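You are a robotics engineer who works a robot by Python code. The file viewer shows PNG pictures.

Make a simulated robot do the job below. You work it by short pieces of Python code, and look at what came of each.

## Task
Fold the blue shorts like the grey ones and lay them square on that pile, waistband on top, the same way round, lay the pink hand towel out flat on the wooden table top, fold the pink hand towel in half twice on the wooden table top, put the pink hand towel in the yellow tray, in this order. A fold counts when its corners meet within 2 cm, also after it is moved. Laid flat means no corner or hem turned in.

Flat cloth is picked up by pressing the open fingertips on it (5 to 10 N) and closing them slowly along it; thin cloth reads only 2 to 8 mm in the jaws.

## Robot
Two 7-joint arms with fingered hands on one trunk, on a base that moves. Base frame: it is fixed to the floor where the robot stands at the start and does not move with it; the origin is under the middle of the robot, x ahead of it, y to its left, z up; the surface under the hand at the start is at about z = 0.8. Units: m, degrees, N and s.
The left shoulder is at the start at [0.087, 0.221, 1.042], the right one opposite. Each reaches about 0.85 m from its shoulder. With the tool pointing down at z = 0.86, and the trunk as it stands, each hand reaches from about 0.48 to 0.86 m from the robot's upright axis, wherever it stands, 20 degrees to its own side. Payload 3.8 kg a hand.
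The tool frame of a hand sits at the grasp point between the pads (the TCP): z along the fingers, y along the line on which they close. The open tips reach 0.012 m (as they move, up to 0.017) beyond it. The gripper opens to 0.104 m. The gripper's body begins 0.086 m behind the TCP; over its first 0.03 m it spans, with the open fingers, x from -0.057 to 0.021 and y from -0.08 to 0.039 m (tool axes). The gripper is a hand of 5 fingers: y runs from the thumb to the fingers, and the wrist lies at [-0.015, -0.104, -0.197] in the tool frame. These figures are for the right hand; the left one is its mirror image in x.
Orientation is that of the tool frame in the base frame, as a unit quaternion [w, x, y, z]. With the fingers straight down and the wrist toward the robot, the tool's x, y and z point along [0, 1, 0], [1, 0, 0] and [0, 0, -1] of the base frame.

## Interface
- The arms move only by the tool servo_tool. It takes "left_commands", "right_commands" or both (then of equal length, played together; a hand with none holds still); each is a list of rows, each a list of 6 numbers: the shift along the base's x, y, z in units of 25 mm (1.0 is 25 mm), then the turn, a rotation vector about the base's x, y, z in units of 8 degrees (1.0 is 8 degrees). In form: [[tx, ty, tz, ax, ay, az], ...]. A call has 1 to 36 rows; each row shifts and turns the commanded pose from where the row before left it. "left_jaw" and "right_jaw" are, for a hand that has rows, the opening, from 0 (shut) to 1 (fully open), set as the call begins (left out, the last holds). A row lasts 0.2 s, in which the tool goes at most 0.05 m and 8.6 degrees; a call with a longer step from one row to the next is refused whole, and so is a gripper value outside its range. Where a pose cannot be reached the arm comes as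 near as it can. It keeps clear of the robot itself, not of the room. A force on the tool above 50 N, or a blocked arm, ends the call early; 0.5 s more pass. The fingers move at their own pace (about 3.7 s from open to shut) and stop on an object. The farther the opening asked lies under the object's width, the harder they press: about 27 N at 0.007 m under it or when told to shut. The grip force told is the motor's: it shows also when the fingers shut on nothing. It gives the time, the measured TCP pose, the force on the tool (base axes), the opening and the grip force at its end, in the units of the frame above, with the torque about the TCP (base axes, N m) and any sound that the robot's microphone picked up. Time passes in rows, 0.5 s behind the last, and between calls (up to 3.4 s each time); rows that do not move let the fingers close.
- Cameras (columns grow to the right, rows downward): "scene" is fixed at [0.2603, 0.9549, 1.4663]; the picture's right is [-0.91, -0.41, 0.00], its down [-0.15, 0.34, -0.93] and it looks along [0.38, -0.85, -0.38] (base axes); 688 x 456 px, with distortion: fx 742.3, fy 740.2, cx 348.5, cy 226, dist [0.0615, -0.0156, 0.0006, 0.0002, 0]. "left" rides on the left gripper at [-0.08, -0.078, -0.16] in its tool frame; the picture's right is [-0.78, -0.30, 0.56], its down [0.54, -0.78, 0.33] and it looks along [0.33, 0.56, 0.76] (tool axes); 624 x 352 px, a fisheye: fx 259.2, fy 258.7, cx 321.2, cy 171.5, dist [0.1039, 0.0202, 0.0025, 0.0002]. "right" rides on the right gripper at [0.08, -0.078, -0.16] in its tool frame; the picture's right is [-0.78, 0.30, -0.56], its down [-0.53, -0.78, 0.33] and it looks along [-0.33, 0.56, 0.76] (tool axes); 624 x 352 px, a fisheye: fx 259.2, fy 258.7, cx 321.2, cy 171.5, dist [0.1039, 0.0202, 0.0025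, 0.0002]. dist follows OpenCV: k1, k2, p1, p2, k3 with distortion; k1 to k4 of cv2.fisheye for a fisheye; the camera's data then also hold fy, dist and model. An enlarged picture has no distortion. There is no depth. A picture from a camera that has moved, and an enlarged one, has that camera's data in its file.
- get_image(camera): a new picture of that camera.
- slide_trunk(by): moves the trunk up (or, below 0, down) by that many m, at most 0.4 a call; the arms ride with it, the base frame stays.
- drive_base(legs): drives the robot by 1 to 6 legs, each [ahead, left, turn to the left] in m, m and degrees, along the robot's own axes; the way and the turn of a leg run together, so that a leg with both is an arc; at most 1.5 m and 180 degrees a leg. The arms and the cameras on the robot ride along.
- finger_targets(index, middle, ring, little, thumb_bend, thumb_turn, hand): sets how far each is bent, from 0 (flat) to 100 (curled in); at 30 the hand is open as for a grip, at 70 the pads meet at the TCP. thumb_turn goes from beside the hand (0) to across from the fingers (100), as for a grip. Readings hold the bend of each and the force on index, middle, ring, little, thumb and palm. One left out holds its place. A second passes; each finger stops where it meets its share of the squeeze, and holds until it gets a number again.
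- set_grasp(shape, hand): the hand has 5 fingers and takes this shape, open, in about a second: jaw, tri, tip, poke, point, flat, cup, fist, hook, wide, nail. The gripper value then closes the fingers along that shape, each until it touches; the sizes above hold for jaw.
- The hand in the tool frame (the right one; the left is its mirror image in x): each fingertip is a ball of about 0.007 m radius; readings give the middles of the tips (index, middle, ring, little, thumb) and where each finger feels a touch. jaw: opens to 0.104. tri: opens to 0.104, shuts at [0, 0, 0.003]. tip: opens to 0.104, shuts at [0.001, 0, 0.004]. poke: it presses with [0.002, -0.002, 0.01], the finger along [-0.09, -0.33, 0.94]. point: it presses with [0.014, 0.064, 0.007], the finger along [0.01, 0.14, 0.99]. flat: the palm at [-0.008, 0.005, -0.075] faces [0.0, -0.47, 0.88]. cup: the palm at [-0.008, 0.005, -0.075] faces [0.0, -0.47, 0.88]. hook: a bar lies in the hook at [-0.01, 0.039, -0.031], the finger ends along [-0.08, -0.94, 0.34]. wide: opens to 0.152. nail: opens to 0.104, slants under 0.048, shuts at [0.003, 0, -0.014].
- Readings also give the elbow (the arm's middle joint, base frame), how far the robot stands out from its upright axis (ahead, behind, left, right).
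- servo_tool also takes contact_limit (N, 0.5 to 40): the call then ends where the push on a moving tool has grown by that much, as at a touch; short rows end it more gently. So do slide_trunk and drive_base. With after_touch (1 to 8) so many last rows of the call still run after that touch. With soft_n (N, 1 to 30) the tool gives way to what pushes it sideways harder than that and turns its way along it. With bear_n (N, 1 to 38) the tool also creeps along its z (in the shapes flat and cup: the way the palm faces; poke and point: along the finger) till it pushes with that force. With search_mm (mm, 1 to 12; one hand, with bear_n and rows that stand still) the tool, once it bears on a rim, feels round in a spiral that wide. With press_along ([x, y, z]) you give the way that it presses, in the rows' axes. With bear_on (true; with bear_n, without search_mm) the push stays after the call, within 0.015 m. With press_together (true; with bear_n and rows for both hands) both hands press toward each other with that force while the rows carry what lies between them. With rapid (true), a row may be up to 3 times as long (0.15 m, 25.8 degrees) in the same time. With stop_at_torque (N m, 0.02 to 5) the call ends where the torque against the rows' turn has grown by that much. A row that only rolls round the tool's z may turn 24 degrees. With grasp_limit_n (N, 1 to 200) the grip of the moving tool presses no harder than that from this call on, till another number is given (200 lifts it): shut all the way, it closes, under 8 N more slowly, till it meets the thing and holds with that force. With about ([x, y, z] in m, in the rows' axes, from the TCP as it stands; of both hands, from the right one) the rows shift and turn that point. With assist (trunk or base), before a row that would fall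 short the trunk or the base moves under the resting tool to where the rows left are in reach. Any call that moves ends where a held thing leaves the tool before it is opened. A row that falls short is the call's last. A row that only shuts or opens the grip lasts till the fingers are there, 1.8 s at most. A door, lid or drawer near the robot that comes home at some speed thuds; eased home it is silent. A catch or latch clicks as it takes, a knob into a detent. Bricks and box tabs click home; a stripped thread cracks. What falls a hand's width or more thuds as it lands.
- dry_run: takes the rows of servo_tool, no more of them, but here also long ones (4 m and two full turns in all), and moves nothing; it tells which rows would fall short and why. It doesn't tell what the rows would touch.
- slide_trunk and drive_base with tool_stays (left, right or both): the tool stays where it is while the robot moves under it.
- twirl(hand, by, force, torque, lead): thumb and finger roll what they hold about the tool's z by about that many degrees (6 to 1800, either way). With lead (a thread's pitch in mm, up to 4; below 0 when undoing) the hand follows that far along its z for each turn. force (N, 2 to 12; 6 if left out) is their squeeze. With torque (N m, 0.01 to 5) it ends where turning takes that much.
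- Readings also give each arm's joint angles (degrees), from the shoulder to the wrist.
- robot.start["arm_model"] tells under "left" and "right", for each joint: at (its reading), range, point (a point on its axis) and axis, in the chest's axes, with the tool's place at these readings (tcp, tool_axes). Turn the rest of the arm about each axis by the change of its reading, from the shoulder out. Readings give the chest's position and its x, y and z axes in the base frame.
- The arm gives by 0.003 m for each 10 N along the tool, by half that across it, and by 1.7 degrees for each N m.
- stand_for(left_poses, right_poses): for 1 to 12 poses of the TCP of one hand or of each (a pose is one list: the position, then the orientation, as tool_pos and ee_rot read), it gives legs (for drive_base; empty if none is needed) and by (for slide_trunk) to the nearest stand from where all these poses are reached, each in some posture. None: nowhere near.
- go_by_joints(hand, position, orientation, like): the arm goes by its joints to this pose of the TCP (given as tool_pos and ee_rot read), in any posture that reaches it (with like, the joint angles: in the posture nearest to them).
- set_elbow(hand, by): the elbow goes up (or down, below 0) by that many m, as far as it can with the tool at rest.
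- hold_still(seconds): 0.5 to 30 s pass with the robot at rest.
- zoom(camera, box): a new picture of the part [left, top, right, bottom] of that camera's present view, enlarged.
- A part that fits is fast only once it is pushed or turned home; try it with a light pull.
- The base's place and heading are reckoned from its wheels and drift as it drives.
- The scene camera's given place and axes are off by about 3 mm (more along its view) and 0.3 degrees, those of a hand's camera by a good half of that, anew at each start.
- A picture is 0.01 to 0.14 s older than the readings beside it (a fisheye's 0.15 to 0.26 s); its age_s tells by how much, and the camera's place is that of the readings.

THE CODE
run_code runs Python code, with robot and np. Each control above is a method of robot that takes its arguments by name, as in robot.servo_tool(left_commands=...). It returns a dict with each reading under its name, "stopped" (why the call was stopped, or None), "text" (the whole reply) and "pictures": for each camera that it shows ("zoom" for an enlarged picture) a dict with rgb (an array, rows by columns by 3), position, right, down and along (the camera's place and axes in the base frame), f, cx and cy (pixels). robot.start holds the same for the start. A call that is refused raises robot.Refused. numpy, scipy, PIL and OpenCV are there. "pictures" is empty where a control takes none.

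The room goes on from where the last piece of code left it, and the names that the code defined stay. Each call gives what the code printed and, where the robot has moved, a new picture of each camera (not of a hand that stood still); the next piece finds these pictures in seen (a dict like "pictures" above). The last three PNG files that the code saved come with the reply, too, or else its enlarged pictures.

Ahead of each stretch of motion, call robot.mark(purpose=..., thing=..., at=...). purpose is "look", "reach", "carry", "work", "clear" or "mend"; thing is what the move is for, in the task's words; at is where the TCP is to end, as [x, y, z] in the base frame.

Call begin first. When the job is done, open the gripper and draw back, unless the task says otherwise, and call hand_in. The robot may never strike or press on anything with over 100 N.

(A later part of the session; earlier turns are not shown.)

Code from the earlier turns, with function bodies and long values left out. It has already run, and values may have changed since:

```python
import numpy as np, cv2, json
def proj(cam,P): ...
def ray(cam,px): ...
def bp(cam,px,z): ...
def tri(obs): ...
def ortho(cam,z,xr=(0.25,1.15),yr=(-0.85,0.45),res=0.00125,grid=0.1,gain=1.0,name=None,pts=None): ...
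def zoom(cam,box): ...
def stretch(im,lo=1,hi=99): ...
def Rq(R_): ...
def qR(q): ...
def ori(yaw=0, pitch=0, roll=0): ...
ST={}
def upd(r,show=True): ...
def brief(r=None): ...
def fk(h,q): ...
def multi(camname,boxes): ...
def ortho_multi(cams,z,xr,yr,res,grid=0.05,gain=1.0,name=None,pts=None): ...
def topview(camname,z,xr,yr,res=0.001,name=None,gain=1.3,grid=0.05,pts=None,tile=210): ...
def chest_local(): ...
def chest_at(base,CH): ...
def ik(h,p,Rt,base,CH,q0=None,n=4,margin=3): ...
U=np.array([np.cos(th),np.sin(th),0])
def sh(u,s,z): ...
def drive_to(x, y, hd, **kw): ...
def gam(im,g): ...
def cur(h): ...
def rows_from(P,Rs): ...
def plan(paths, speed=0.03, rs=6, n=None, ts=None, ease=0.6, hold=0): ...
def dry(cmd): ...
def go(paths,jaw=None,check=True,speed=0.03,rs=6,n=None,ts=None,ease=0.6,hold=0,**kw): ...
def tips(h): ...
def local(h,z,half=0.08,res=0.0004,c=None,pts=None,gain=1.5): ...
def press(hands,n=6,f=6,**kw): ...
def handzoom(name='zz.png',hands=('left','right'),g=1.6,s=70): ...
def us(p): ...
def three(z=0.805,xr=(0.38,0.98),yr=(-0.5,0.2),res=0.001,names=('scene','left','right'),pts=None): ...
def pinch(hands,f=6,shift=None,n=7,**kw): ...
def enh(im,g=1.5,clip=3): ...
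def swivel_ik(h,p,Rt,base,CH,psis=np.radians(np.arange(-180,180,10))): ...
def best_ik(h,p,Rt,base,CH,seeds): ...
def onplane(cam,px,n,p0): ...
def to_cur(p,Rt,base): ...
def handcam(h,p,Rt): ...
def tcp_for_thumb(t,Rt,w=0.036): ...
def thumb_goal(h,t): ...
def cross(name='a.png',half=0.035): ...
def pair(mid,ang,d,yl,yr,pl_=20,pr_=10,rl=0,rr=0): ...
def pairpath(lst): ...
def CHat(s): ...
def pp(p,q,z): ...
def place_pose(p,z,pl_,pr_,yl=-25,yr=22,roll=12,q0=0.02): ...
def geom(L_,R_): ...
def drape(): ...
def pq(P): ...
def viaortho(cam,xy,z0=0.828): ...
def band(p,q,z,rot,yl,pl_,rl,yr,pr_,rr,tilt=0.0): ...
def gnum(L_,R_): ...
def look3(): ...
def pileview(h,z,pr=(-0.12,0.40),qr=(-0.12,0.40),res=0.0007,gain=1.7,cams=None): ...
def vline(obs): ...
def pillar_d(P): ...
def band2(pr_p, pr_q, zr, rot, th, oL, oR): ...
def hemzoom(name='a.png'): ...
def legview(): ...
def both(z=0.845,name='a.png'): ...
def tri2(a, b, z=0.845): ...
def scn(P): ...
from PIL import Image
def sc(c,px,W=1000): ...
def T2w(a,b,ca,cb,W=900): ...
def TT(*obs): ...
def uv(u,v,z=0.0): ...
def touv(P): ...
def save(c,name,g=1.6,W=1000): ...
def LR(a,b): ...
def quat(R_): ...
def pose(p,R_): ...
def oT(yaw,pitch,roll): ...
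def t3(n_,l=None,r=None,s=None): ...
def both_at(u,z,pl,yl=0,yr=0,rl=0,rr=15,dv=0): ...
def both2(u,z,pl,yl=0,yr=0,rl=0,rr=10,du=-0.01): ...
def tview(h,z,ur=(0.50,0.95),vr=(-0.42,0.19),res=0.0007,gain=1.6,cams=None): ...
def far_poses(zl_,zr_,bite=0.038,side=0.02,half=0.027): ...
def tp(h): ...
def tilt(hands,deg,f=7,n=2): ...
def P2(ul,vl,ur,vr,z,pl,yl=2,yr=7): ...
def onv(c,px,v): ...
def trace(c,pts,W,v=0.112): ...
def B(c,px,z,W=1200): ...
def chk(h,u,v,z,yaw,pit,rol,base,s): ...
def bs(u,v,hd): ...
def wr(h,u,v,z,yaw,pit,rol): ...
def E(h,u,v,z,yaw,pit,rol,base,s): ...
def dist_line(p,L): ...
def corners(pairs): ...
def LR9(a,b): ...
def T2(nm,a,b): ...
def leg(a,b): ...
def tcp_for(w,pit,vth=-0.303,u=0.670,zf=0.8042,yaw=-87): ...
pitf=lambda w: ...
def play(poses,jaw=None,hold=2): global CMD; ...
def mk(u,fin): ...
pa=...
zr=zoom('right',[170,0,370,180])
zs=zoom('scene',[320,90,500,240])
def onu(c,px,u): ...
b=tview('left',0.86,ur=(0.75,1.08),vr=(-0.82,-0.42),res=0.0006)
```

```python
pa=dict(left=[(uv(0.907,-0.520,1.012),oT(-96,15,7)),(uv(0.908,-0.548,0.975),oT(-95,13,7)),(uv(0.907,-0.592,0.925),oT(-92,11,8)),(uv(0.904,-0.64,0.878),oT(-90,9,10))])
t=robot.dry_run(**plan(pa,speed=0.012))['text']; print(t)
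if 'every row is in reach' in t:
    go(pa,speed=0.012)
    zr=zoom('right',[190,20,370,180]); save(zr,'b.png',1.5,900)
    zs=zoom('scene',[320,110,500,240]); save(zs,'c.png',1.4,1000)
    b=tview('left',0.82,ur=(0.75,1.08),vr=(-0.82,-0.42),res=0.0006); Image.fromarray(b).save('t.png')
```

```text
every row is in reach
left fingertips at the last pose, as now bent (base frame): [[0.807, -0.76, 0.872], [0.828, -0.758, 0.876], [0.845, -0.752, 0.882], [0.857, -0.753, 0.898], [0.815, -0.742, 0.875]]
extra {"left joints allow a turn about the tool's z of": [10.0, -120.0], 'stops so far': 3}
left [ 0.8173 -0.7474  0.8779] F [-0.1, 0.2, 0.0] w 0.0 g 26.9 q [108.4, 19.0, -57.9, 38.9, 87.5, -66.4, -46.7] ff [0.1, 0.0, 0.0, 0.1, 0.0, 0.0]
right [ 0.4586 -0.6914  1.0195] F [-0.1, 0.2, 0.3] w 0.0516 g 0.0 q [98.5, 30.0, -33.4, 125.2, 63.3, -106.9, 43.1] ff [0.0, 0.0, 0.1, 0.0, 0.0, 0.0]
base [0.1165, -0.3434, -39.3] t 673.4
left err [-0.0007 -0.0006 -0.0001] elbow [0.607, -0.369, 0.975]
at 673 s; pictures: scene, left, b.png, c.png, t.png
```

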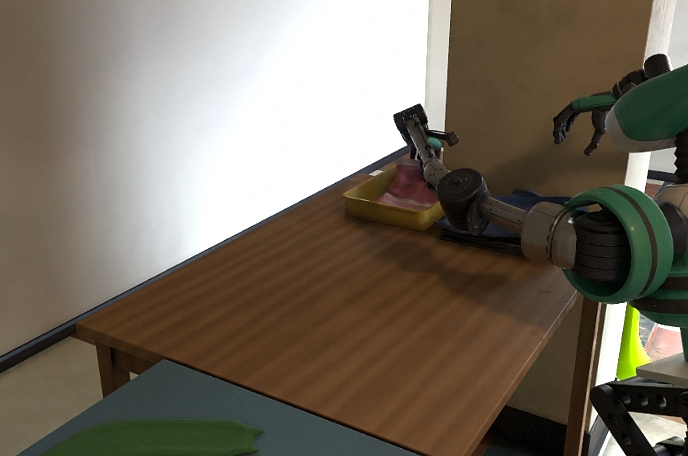

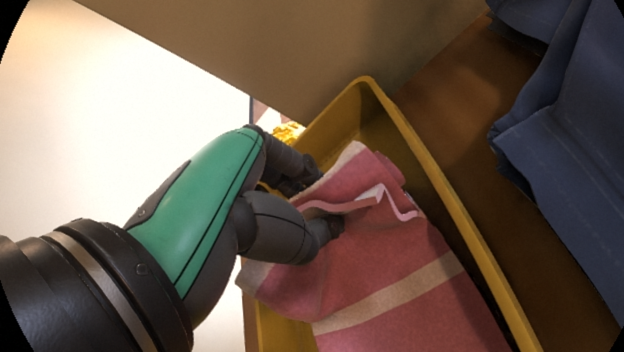

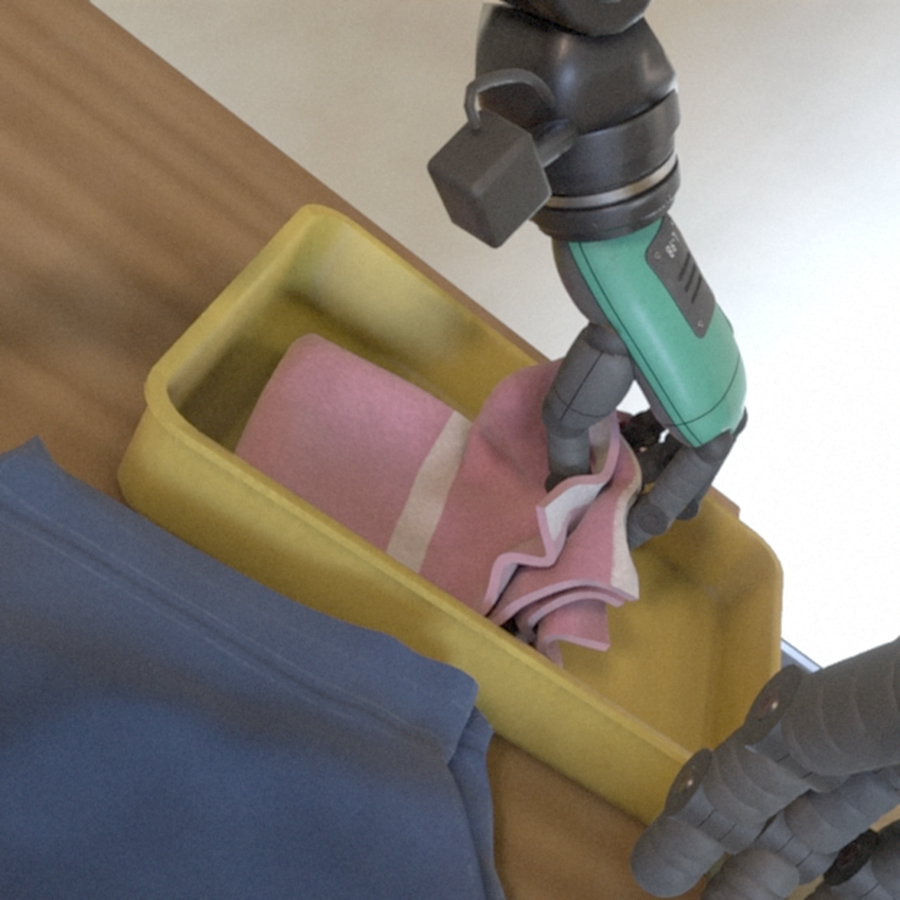

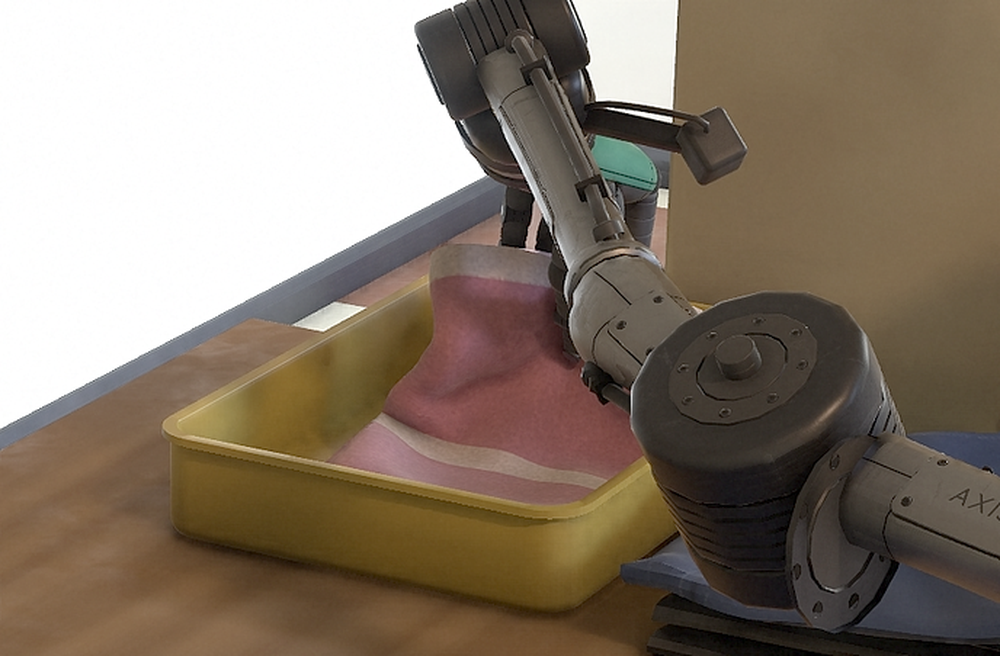

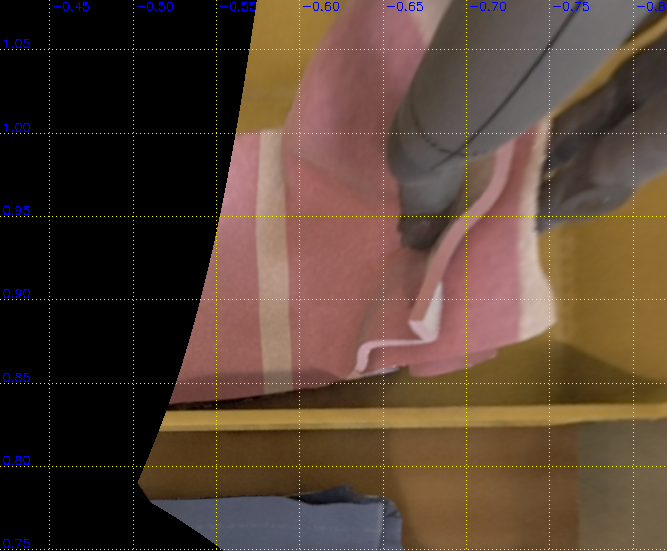

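```python
for pit,rol in[(-6,12),(-3,12),(0,12),(3,12),(6,12)]:
    pa=dict(left=[(uv(0.903,-0.665,0.856),oT(-89,(9+pit)/2,11)),(uv(0.902,-0.679,0.834),oT(-88,pit,rol))])
    t=robot.dry_run(**plan(pa,speed=0.008))['text']; print(pit,rol,t.split('\n')[0])
    if 'every row is in reach' in t: break
go(pa,speed=0.008); print(tp('left'))
zr=zoom('right',[230,60,350,170]); save(zr,'b.png',1.5,900)
zl=zoom('left',[270,110,470,290]); save(zl,'a.png',1.5,900)
```

```text
-6 12 left hand would fall short: row 6, 7, 8, 9 (row 6: the arm is stretched; short by 0.007 m and 2.0 degrees; no clear posture reaches the last pose from here; it does with the base 0.1 m ahead and 0.0 to the left; it does with the tool turned by [-3.0, -30.0, -3.0] degrees about the base axes; with assist the robot looks for a place from which the rows are in reach)
-3 12 left hand would fall short: row 6, 7, 8 (row 6: the arm is stretched; short by 0.003 m and 1.0 degrees; the last pose is in reach with the trunk moved by -0.05 m; with assist the robot looks for a place from which the rows are in reach)
0 12 left hand would fall short: row 8, 10 (row 8: the arm is stretched; short by 0.004 m and 1.0 degrees; the last pose is in reach with the trunk moved by -0.05 m; with assist the robot looks for a place from which the rows are in reach)
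3 12 every row is in reach
extra {"left joints allow a turn about the tool's z of": [0.0, 0.0], 'stops so far': 3}
left [ 0.8091 -0.7839  0.8334] F [0.2, -0.4, 2.6] w 0.0 g 26.8 q [112.5, 0.5, -49.0, 10.5, 74.1, -64.2, -56.2] ff [0.0, 0.0, 0.0, 0.1, 0.0, 0.0]
right [ 0.4581 -0.6913  1.0197] F [-0.2, 0.6, 0.3] w 0.0516 g 0.0 q [98.7, 29.9, -33.4, 125.1, 63.4, -107.0, 43.2] ff [0.0, 0.0, 0.0, 0.0, 0.0, 0.0]
base [0.1165, -0.3434, -39.4] t 675.9
left err [-0.0021  0.0014 -0.0006] elbow [0.555, -0.4441, 0.998]
[(0.892, -0.691, 0.8266), (0.912, -0.687, 0.8309), (0.928, -0.68, 0.8387), (0.939, -0.68, 0.8543), (0.897, -0.673, 0.8305)]
at 676 s; pictures: scene, left, b.png, a.png
```

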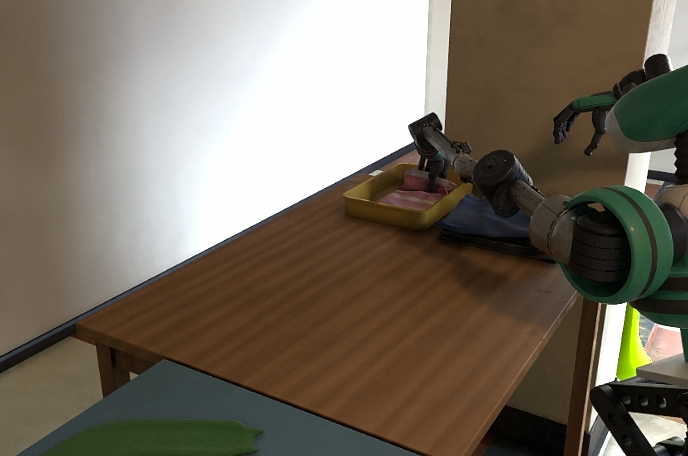

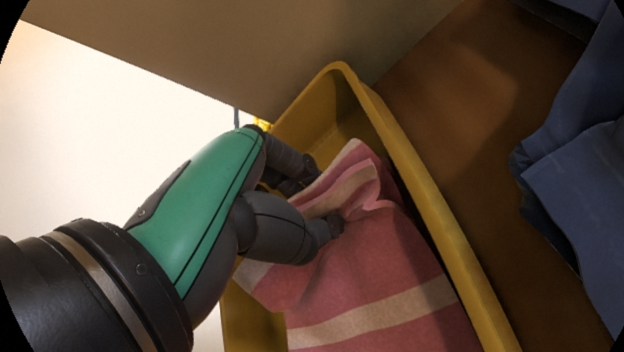

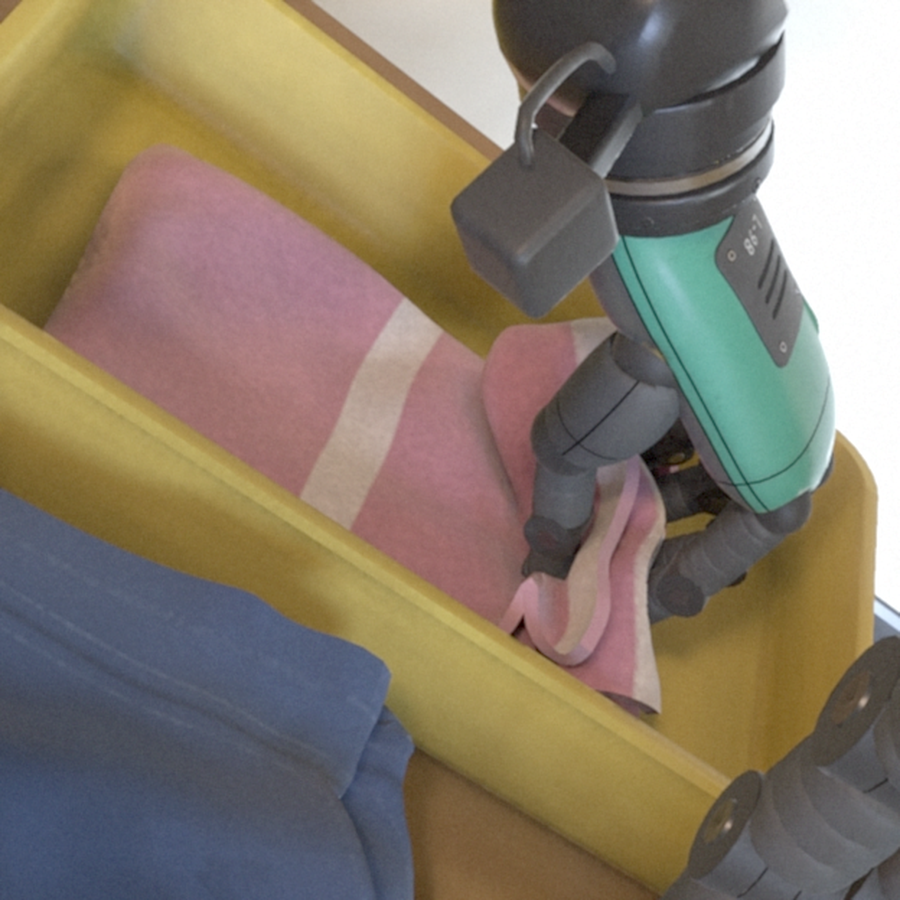

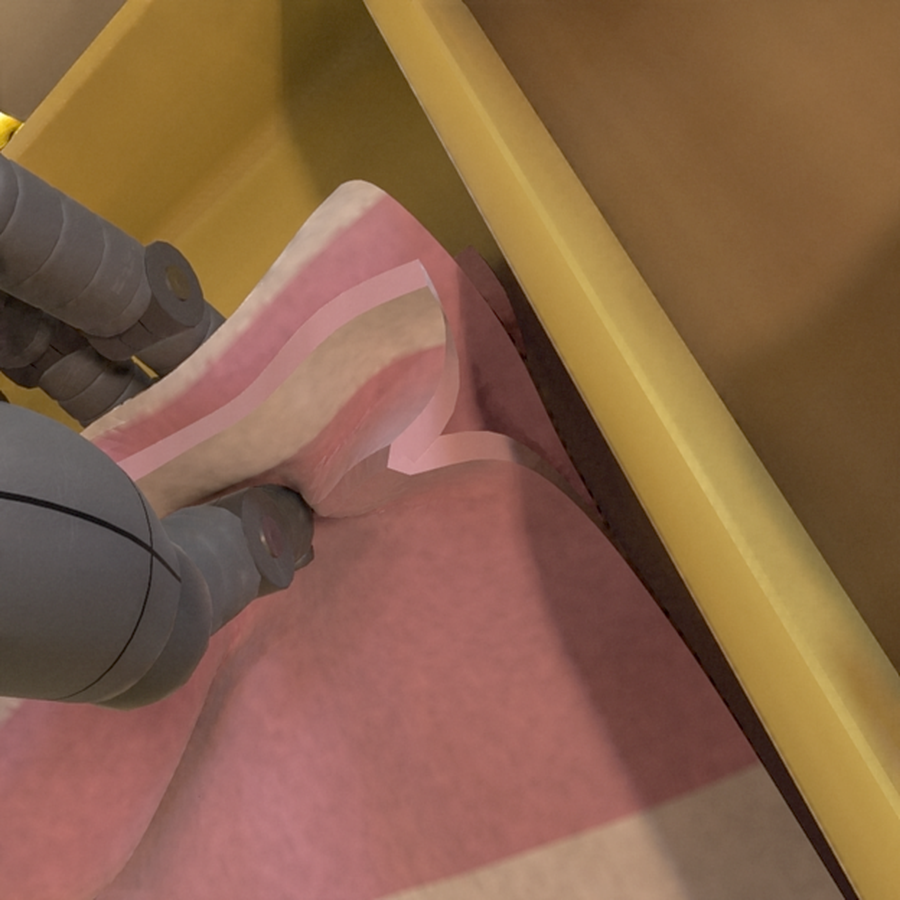

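```python
robot.mark(purpose='clear',thing='pink hand towel',at=list(map(float,uv(0.90,-0.682,0.848))))
pa=dict(left=[(uv(0.900,-0.680,0.842),oT(-88,5,12)),(uv(0.900,-0.684,0.848),oT(-88,8,12))])
print(robot.dry_run(**plan(pa,n=7,ts=[0,0.3,1],ease=0))['text'])
go(pa,jaw=dict(left=0.72),n=7,ts=[0,0.3,1],ease=0,hold=5); print(tp('left'),ST['left_grasp_force'])
zr=zoom('right',[230,60,350,170]); save(zr,'b.png',1.5,900)
zl=zoom('left',[270,110,470,290]); save(zl,'a.png',1.5,900)
```

```text
every row is in reach
left fingertips at the last pose, as now bent (base frame): [[0.801, -0.805, 0.842], [0.821, -0.802, 0.846], [0.838, -0.795, 0.853], [0.85, -0.796, 0.869], [0.808, -0.787, 0.845]]
extra {'left_mean force': [-0.17, 0.12, 0.18], 'right_mean force': [-0.11, 0.19, 0.34], "left joints allow a turn about the tool's z of": [0.0, -100.0], 'stops so far': 3}
left [ 0.8104 -0.7917  0.8476] F [-0.1, 0.1, 0.2] w 0.0756 g 0.1 q [107.8, 7.3, -49.1, 26.0, 74.8, -63.0, -49.2] ff [0.0, 0.0, 0.0, 0.0, 0.0, 0.1]
right [ 0.4585 -0.6915  1.0195] F [-0.1, 0.2, 0.5] w 0.0516 g 0.1 q [99.0, 29.8, -33.3, 125.0, 63.5, -107.2, 43.2] ff [0.0, 0.0, 0.0, 0.0, 0.0, 0.1]
base [0.1165, -0.3434, -39.3] t 678.4
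left err [ 0.0018 -0.0017 -0.0004] elbow [0.5789, -0.418, 0.9721]
[(0.898, -0.731, 0.8489), (0.915, -0.729, 0.8521), (0.931, -0.728, 0.8593), (0.942, -0.726, 0.8757), (0.901, -0.641, 0.8383)] 0.1
at 678 s; pictures: scene, left, b.png, a.png
```

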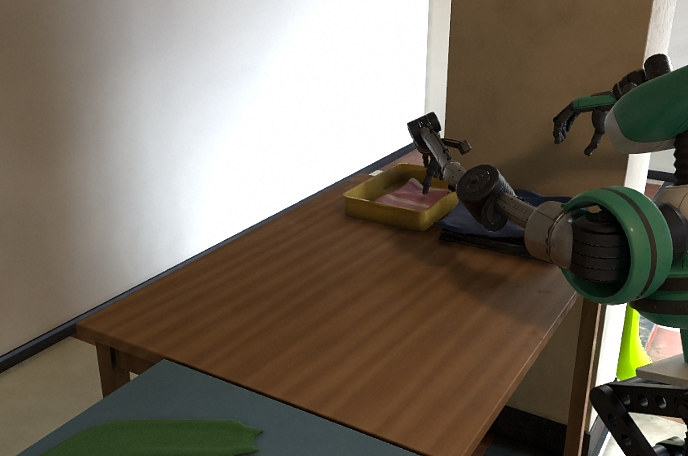

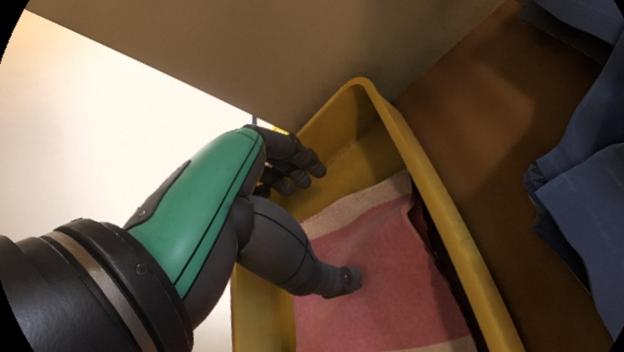

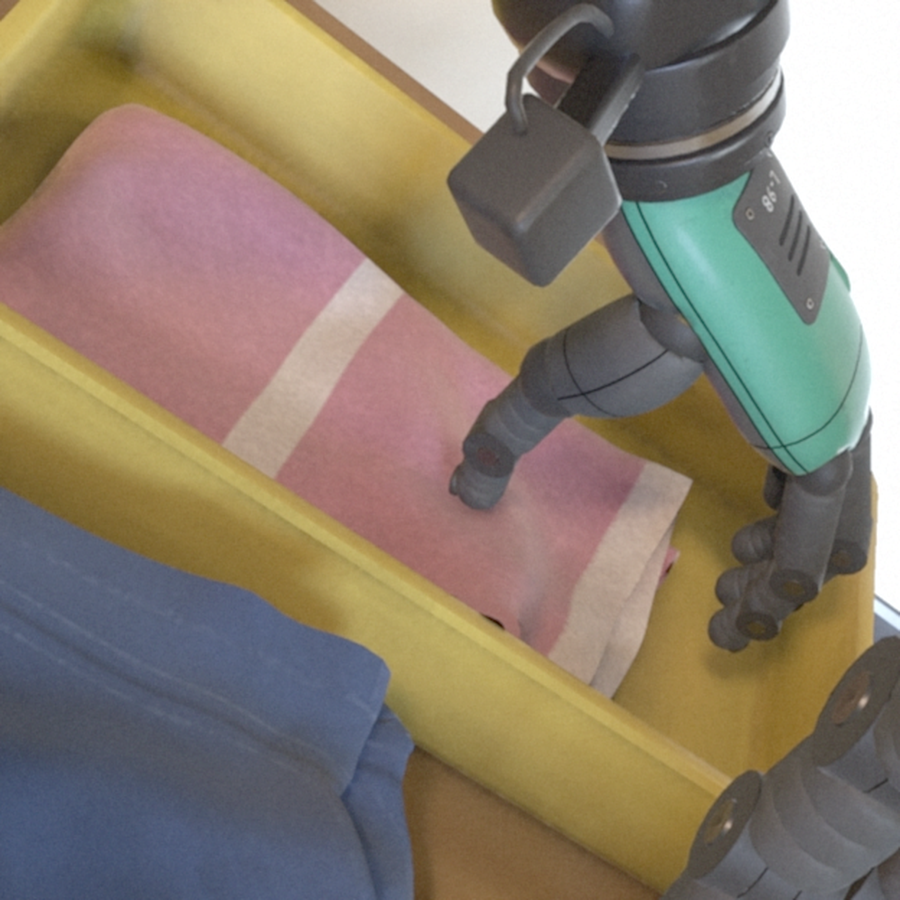

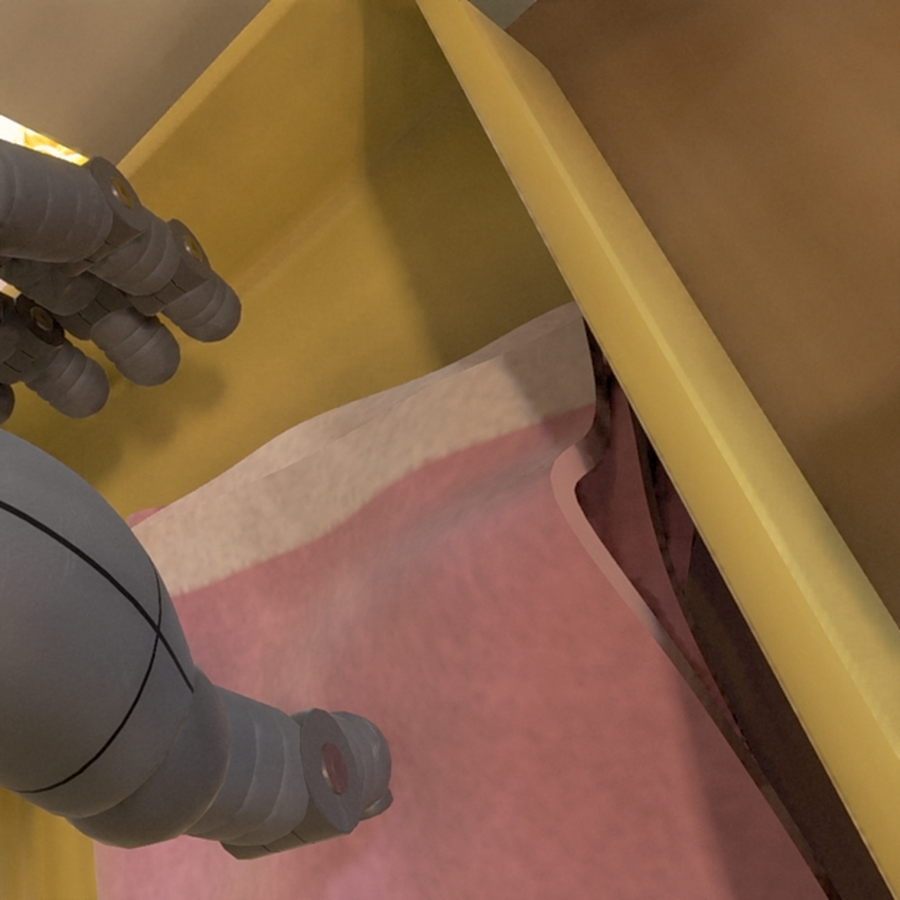

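```python
base=ST['robot x, y, heading']; s_now=-0.177-ST['trunk travel left (down, up)'][0]+0.045; print(s_now,ST['chest position'])
CHn=CHat(s_now)
tgt=uv(0.845,-0.71,0.82)
al=np.array([0.33,0.56,0.76]); rt=np.array([-0.78,-0.30,0.56]); dn=np.array([0.54,-0.78,0.33])
out=[]
q0=ST['left_joint angles']
for yaw in(-60,-30,-10,10,30):
  for pit in(-20,-5,10):
    for rol in(-25,-10,5):
      R_=oT(yaw,pit,rol); off=R_@[-0.08,-0.078,-0.16]
      for cv in(-0.74,-0.71,-0.68,-0.65,-0.62):
        cam=uv(0.85,cv,0.90+off[2]); p=cam-off
        d=R_.T@(tgt-cam); d/=np.linalg.norm(d); th=np.arccos(d@al); rr=np.hypot(d@rt,d@dn); px=(321+265*th*(d@rt)/rr,171+265*th*(d@dn)/rr)
        if not(360<px[0]<580 and 20<px[1]<335): continue
        e,q,el=ik('left',p,R_,base,CHn,q0,n=1,margin=4)
        if e>1e-3: e,q,el=ik('left',p,R_,base,CHn,[110,10,-70,30,80,-70,30],n=1,margin=4)
        if e<1e-3: out.append((cv,yaw,pit,rol,touv(p),np.round(px),q.round(0),el.round(2))); break
for o in sorted(out,key=lambda t:t[0])[:14]: print(o)
```

```text
-0.05399999999999999 [0.1739, -0.3908, 0.9856]
(-0.71, 10, -5, -25, array([ 0.91 , -0.694]), array([364., 304.]), array([112.,   3., -59.,  32.,  41., -75.,  77.]), array([ 0.56, -0.43,  1.  ]))
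(-0.71, 10, -5, -10, array([ 0.903, -0.649]), array([431., 274.]), array([117.,   0., -62.,  24.,  41., -84.,  66.]), array([ 0.55, -0.44,  1.02]))
(-0.71, 10, 10, 5, array([ 0.935, -0.6  ]), array([526., 303.]), array([116.,   2., -72.,  28.,  31., -87.,  62.]), array([ 0.56, -0.44,  1.01]))
(-0.71, 30, -20, -10, array([ 0.837, -0.659]), array([399., 210.]), array([120.,  -0., -72.,  27.,  61., -97.,  90.]), array([ 0.55, -0.45,  1.03]))
(-0.71, 30, -5, -25, array([ 0.901, -0.675]), array([362., 304.]), array([114.,   4., -69.,  38.,  40., -86., 101.]), array([ 0.56, -0.43,  1.  ]))
(-0.71, 30, -5, -10, array([ 0.879, -0.634]), array([429., 274.]), array([115.,   0., -61.,  32.,  35., -98.,  87.]), array([ 0.55, -0.44,  1.01]))
(-0.71, 30, -5, 5, array([ 0.859, -0.597]), array([492., 238.]), array([ 121.,   -6.,  -74.,   17.,   46., -103.,   75.]), array([ 0.52, -0.47,  1.03]))
(-0.71, 30, 10, 5, array([ 0.893, -0.577]), array([524., 303.]), array([ 118.,    0.,  -80.,   30.,   36., -103.,   80.]), array([ 0.55, -0.45,  1.02]))
(-0.68, -10, -20, -25, array([ 0.863, -0.677]), array([367., 222.]), array([114.,   6., -55.,  28.,  62., -81.,  53.]), array([ 0.57, -0.42,  1.01]))
(-0.68, -10, -5, -25, array([ 0.912, -0.686]), array([393., 286.]), array([111.,   7., -54.,  32.,  52., -69.,  51.]), array([ 0.58, -0.42,  0.99]))
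(-0.68, -10, -5, -10, array([ 0.921, -0.641]), array([458., 253.]), array([116.,   4., -56.,  23.,  46., -77.,  42.]), array([ 0.56, -0.43,  1.02]))
(-0.68, -10, 10, -10, array([ 0.964, -0.648]), array([491., 315.]), array([109.,   8., -52.,  35.,  31., -67.,  46.]), array([ 0.58, -0.41,  0.98]))
(-0.68, -10, 10, 5, array([ 0.968, -0.606]), array([559., 273.]), array([113.,   8., -65.,  33.,  34., -74.,  43.]), array([ 0.58, -0.41,  1.  ]))
(-0.68, 10, -20, -25, array([ 0.861, -0.673]), array([369., 232.]), array([113.,  13., -65.,  45.,  61., -84.,  83.]), array([ 0.59, -0.4 ,  1.  ]))
at 678 s; pictures: none, as the robot has not moved
```

```python
pa=dict(left=[(uv(0.897,-0.668,0.89),oT(-82,8,10)),(uv(0.893,-0.645,0.91),oT(-40,0,0)),(uv(0.895,-0.64,0.905),oT(10,-6,-10))])
t=robot.dry_run(**plan(pa,speed=0.02,rs=6))['text']; print(t)
if 'every row is in reach' in t:
    robot.mark(purpose='clear',thing='pink hand towel',at=list(map(float,uv(0.895,-0.64,0.905))))
    go(pa,speed=0.02,rs=6)
    lf=robot.get_image(camera='left')['pictures']['left']; print(touv(lf['position']),lf['position'][2])
    px=proj(lf,tgt); print(px)
    zl=zoom('left',[px[0]-45,px[1]-45,px[0]+45,px[1]+45]); save(zl,'a.png',1.8,900)
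    b=tview('left',0.82,ur=(0.78,1.05),vr=(-0.80,-0.45),res=0.0004,gain=1.8); Image.fromarray(b).save('t.png')
```

```text
every row is in reach
left fingertips at the last pose, as now bent (base frame): [[0.854, -0.75, 0.898], [0.852, -0.733, 0.895], [0.852, -0.716, 0.896], [0.853, -0.699, 0.907], [0.763, -0.748, 0.907]]
extra {"left joints allow a turn about the tool's z of": [90.0, 0.0], 'stops so far': 3}
left [ 0.8087 -0.7458  0.9054] F [0.1, -0.2, -0.2] w 0.0753 g 0.1 q [115.4, 4.6, -59.4, 33.5, 40.1, -89.5, 67.4] ff [0.1, 0.0, 0.1, 0.0, 0.1, 0.0]
right [ 0.4584 -0.6916  1.0196] F [-0.2, 0.4, 0.3] w 0.0516 g 0.2 q [98.9, 29.8, -33.3, 125.1, 63.5, -107.1, 43.2] ff [0.0, 0.0, 0.1, 0.0, 0.1, 0.0]
base [0.1165, -0.3434, -39.3] t 683.1
left err [-0.0003 -0.0001  0.0004] elbow [0.5663, -0.4299, 1.007]
[ 0.845 -0.702] 1.0838
[438.18122409 263.02485635]
at 683 s; pictures: scene, left, a.png, t.png
```

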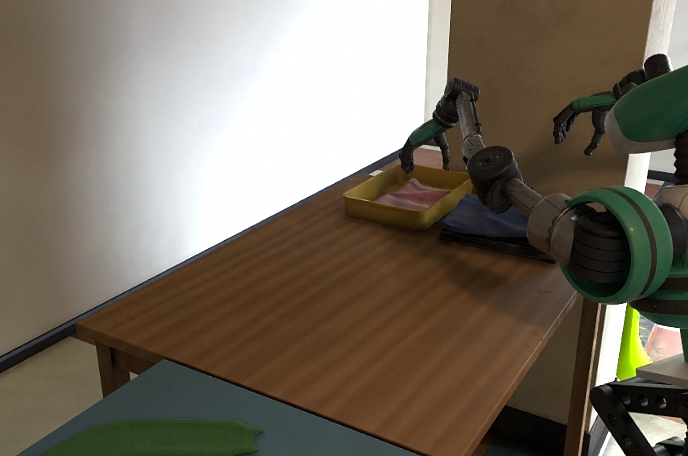

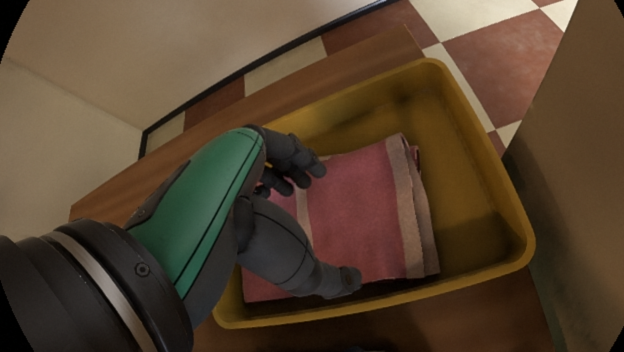

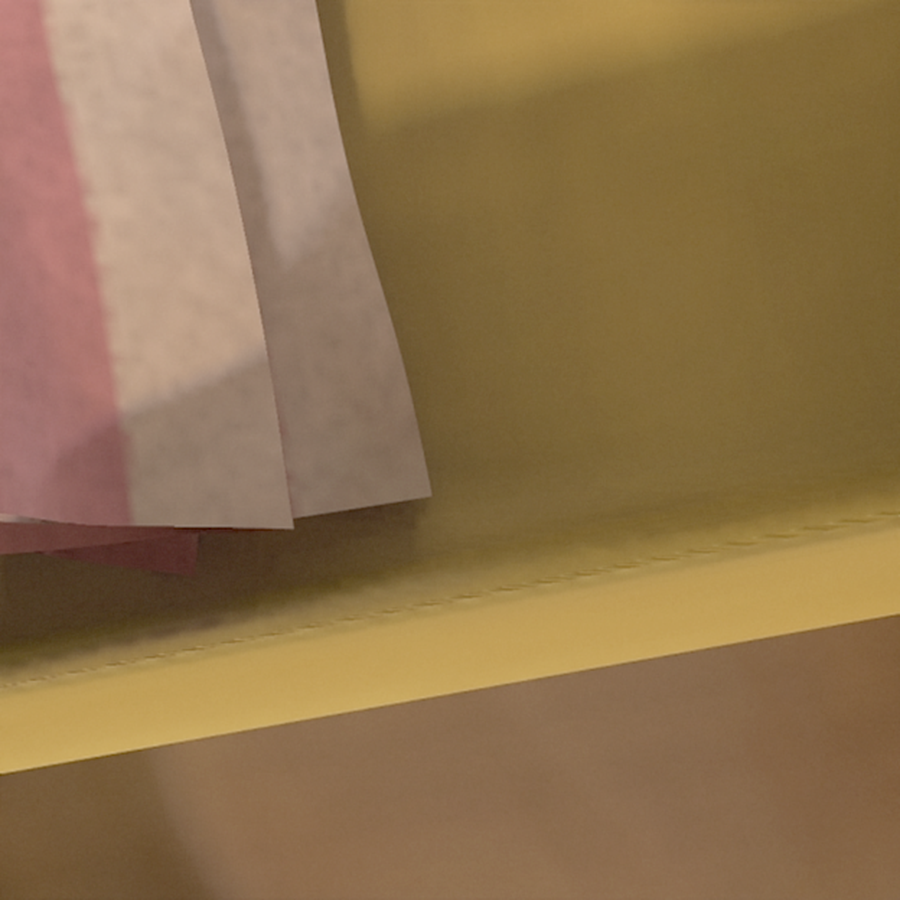

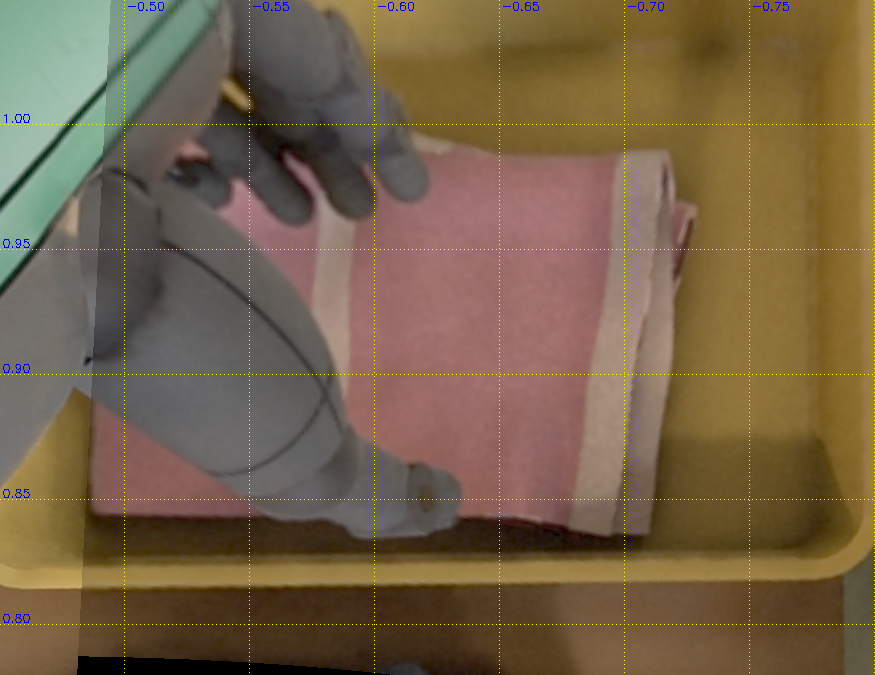

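```python
for nm,px,z in[('third',(431,496),0.822),('top',(293,528),0.83),('low',(193,575),0.81)]: print(nm,B(zl,px,z,900))
zl=zoom('left',[340,130,460,300]); save(zl,'a.png',2.2,1000)
zr=zoom('right',[220,55,340,165]); save(zr,'b.png',1.5,900)
zs=zoom('scene',[355,160,475,230]); save(zs,'c.png',1.4,1200)
```

```text
third (array([ 0.742, -0.807,  0.822]), array([ 0.836, -0.709]))
top (array([ 0.744, -0.792,  0.83 ]), array([ 0.836, -0.694]))
low (array([ 0.742, -0.779,  0.81 ]), array([ 0.832, -0.681]))
at 683 s; pictures: a.png, b.png, c.png
```

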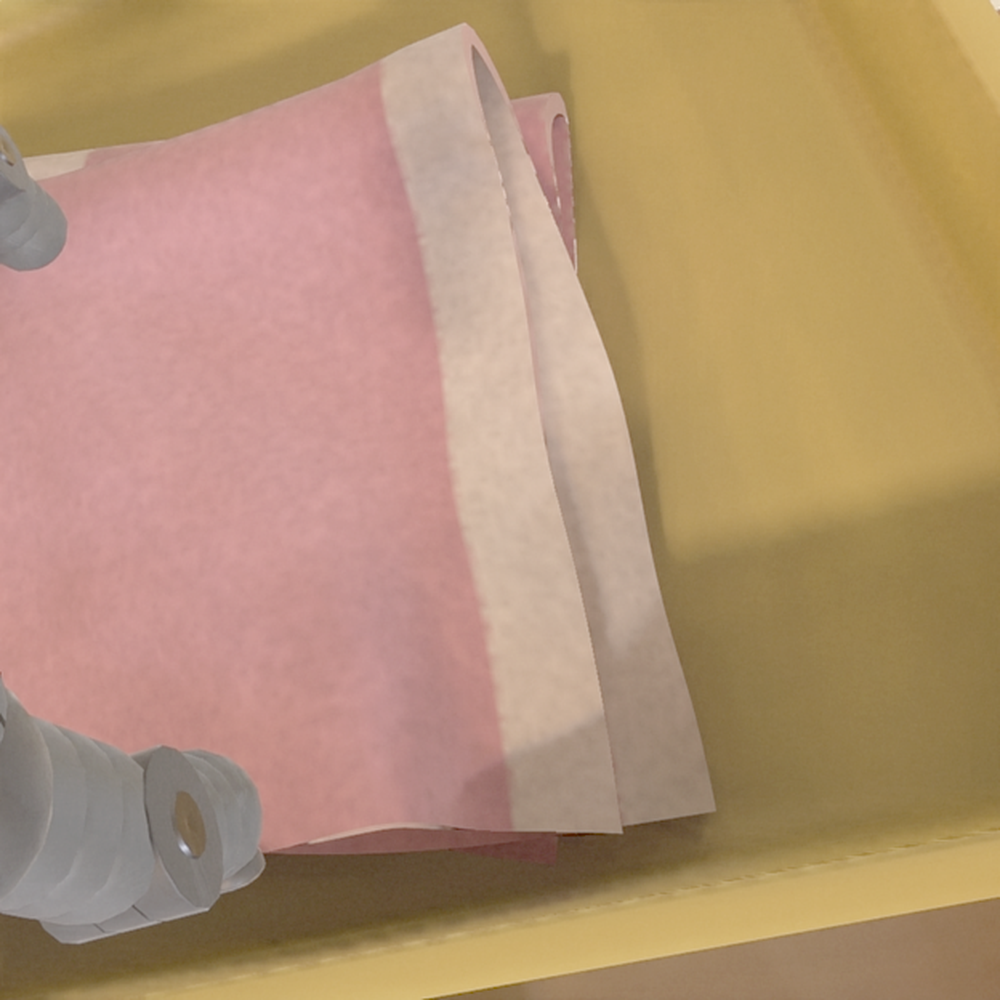

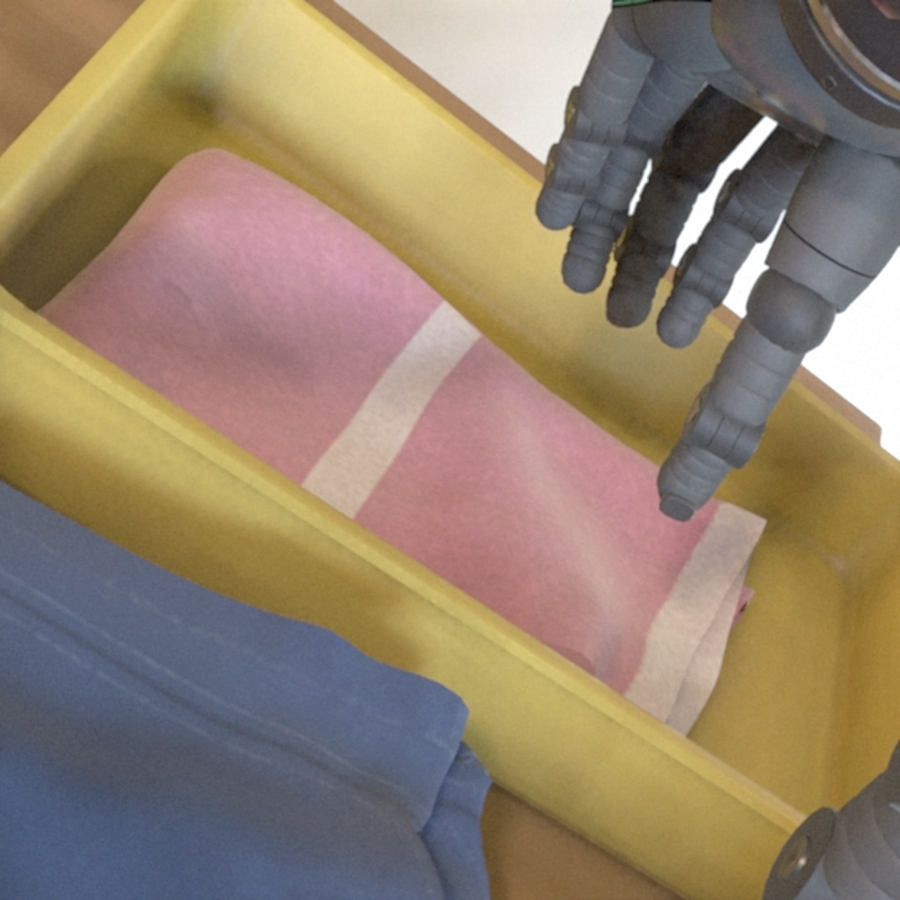

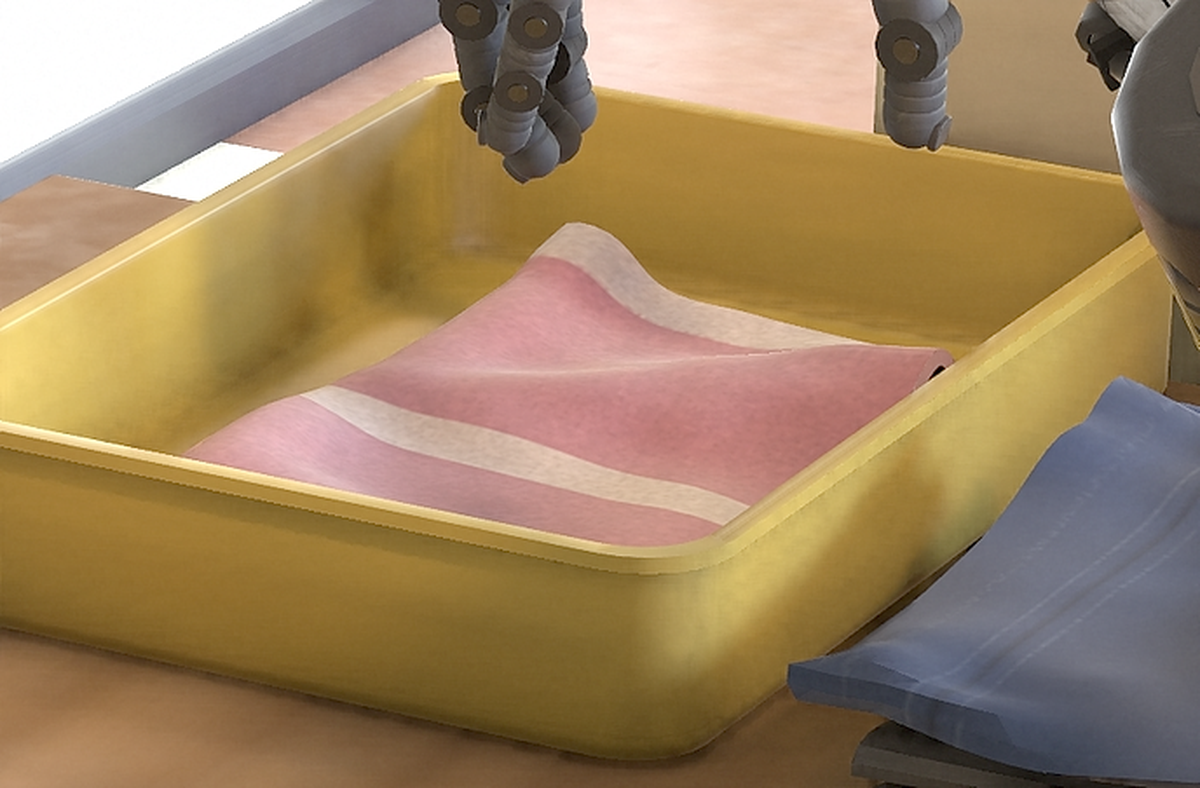

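```python
lineR=np.array([(508,400),(545,480),(585,555),(612,615),(600,665)],float)
for px in[(520,374),(640,366),(750,355),(850,346),(935,350)]:
    zz=np.arange(0.815,0.87,0.0005)
    f=lambda z: dist_line(proj(zr,bp(zs,sc(zs,px,1200),z)+uv(0.012,-0.012))*900/zr['rgb'].shape[1],lineR)
    z=zz[np.argmin([f(z) for z in zz])]; P=bp(zs,sc(zs,px,1200),z)+uv(0.012,-0.012); print(px,touv(P),round(z,3),round(f(z)))
# check of the offset between the cameras on the stripe's far end and the upper loop's end
for a,b in[((578,224),(765,519)),((333,386),(478,333))]:
    P,res=tri([(zs,sc(zs,a,1200)),(zr,sc(zr,b,900))]); print(touv(P),P[2].round(3),np.round(res,4))
P,res=tri([(zl,sc(zl,(466,24),1000)),(zr,sc(zr,(765,519),900))]); print('upper loop',touv(P),P[2].round(3),np.round(res,4))
P,res=tri([(zl,sc(zl,(560,94),1000)),(zr,sc(zr,(750,588),900))]); print('lower loop',touv(P),P[2].round(3),np.round(res,4))
for px in[(440,826),(330,838),(490,845)]: print(B(zl,px,0.84,1000))
```

```text
(520, 374) [ 0.943 -0.637] 0.831 0
(640, 366) [ 0.918 -0.657] 0.831 1
(750, 355) [ 0.895 -0.671] 0.834 0
(850, 346) [ 0.869 -0.675] 0.84 1
(935, 350) [ 0.844 -0.671] 0.845 7
[ 0.962 -0.717] 0.844 [0.0052 0.0052]
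[ 0.976 -0.605] 0.83 [0.0049 0.0049]
upper loop [ 0.974 -0.718] 0.845 [0.0027 0.0027]
lower loop [ 0.964 -0.73 ] 0.823 [0.0015 0.0015]
(array([ 0.753, -0.767,  0.84 ]), array([ 0.842, -0.668]))
(array([ 0.757, -0.75 ,  0.84 ]), array([ 0.844, -0.65 ]))
(array([ 0.748, -0.773,  0.84 ]), array([ 0.838, -0.675]))
at 683 s; pictures: none, as the robot has not moved
```

```python
TH=np.array([0,-0.06,0.002])
def thumb_at(u,v,z,o=(8,7,-6)):
    R_=oT(*o); return uv(u,v,z)-R_@TH,R_
pa=dict(left=[thumb_at(0.859,-0.662,0.875,(8,3,-7)),thumb_at(0.860,-0.665,0.852)])
pb=dict(left=pa['left']+[thumb_at(0.862,-0.668,0.838),thumb_at(0.872,-0.675,0.826)])
t=robot.dry_run(**plan(pb,speed=0.01))['text']; print(t)
def look(g=2.0):
    global zl,zr
    lf=robot.get_image(camera='left')['pictures']['left']; px=proj(lf,uv(0.86,-0.69,0.82)); print('cam',touv(lf['position']),px.round())
    zl=zoom('left',[px[0]-60,px[1]-70,px[0]+60,min(352,px[1]+50)]); save(zl,'a.png',g,900)
    zr=zoom('right',[250,85,340,165]); save(zr,'b.png',1.5,900)
if 'every row is in reach' in t:
    robot.mark(purpose='mend',thing='pink hand towel',at=list(map(float,pb['left'][-1][0])))
    go(pa,jaw=dict(left=1.0),speed=0.012)
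    go(dict(left=[pb['left'][2]]),speed=0.004,hold=2); print(tp('left'),ST['left_wrist_force'])
    look()
```

```text
every row is in reach
left fingertips at the last pose, as now bent (base frame): [[0.887, -0.782, 0.837], [0.886, -0.765, 0.835], [0.886, -0.748, 0.838], [0.885, -0.732, 0.85], [0.796, -0.777, 0.826]]
extra {"left joints allow a turn about the tool's z of": [80.0, 0.0], 'stops so far': 3}
left [ 0.8312 -0.7646  0.8601] F [0.0, 0.1, 0.4] w 0.0981 g 0.1 q [110.7, 2.7, -66.5, 34.5, 30.6, -80.9, 70.3] ff [0.0, 0.0, 0.1, 0.0, 0.1, 0.1]
right [ 0.4585 -0.6915  1.0195] F [-0.3, 0.5, 0.3] w 0.0516 g 0.1 q [98.9, 29.8, -33.3, 125.1, 63.5, -107.1, 43.2] ff [0.0, 0.1, 0.0, 0.0, 0.0, 0.0]
base [0.1165, -0.3434, -39.4] t 684.9
left err [ 0.0007  0.0005 -0.0012] elbow [0.56, -0.4401, 0.9798]
extra {'left_mean force': [-0.17, -0.07, 0.05], 'right_mean force': [-0.2, 0.57, 0.35], "left joints allow a turn about the tool's z of": [80.0, 0.0], 'stops so far': 3}
left [ 0.8316 -0.7686  0.8478] F [-0.4, 0.0, 0.0] w 0.0981 g 0.1 q [110.1, 1.3, -66.5, 31.9, 30.3, -79.1, 70.2] ff [0.0, 0.0, 0.1, 0.0, 0.1, 0.0]
right [ 0.4585 -0.6914  1.0196] F [-0.2, 0.5, 0.3] w 0.0516 g 0.0 q [98.9, 29.8, -33.3, 125.1, 63.5, -107.1, 43.2] ff [0.0, 0.1, 0.0, 0.0, 0.0, 0.0]
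base [0.1165, -0.3434, -39.3] t 686.6
left err [-0.0005 -0.0003  0.0005] elbow [0.556, -0.445, 0.9769]
[(0.978, -0.659, 0.8522), (0.978, -0.642, 0.8495), (0.976, -0.624, 0.852), (0.968, -0.608, 0.8695), (0.863, -0.668, 0.8384)] [-0.4, 0.0, 0.0]
cam [ 0.833 -0.735] [396. 295.]
at 687 s; pictures: scene, left, a.png, b.png
```

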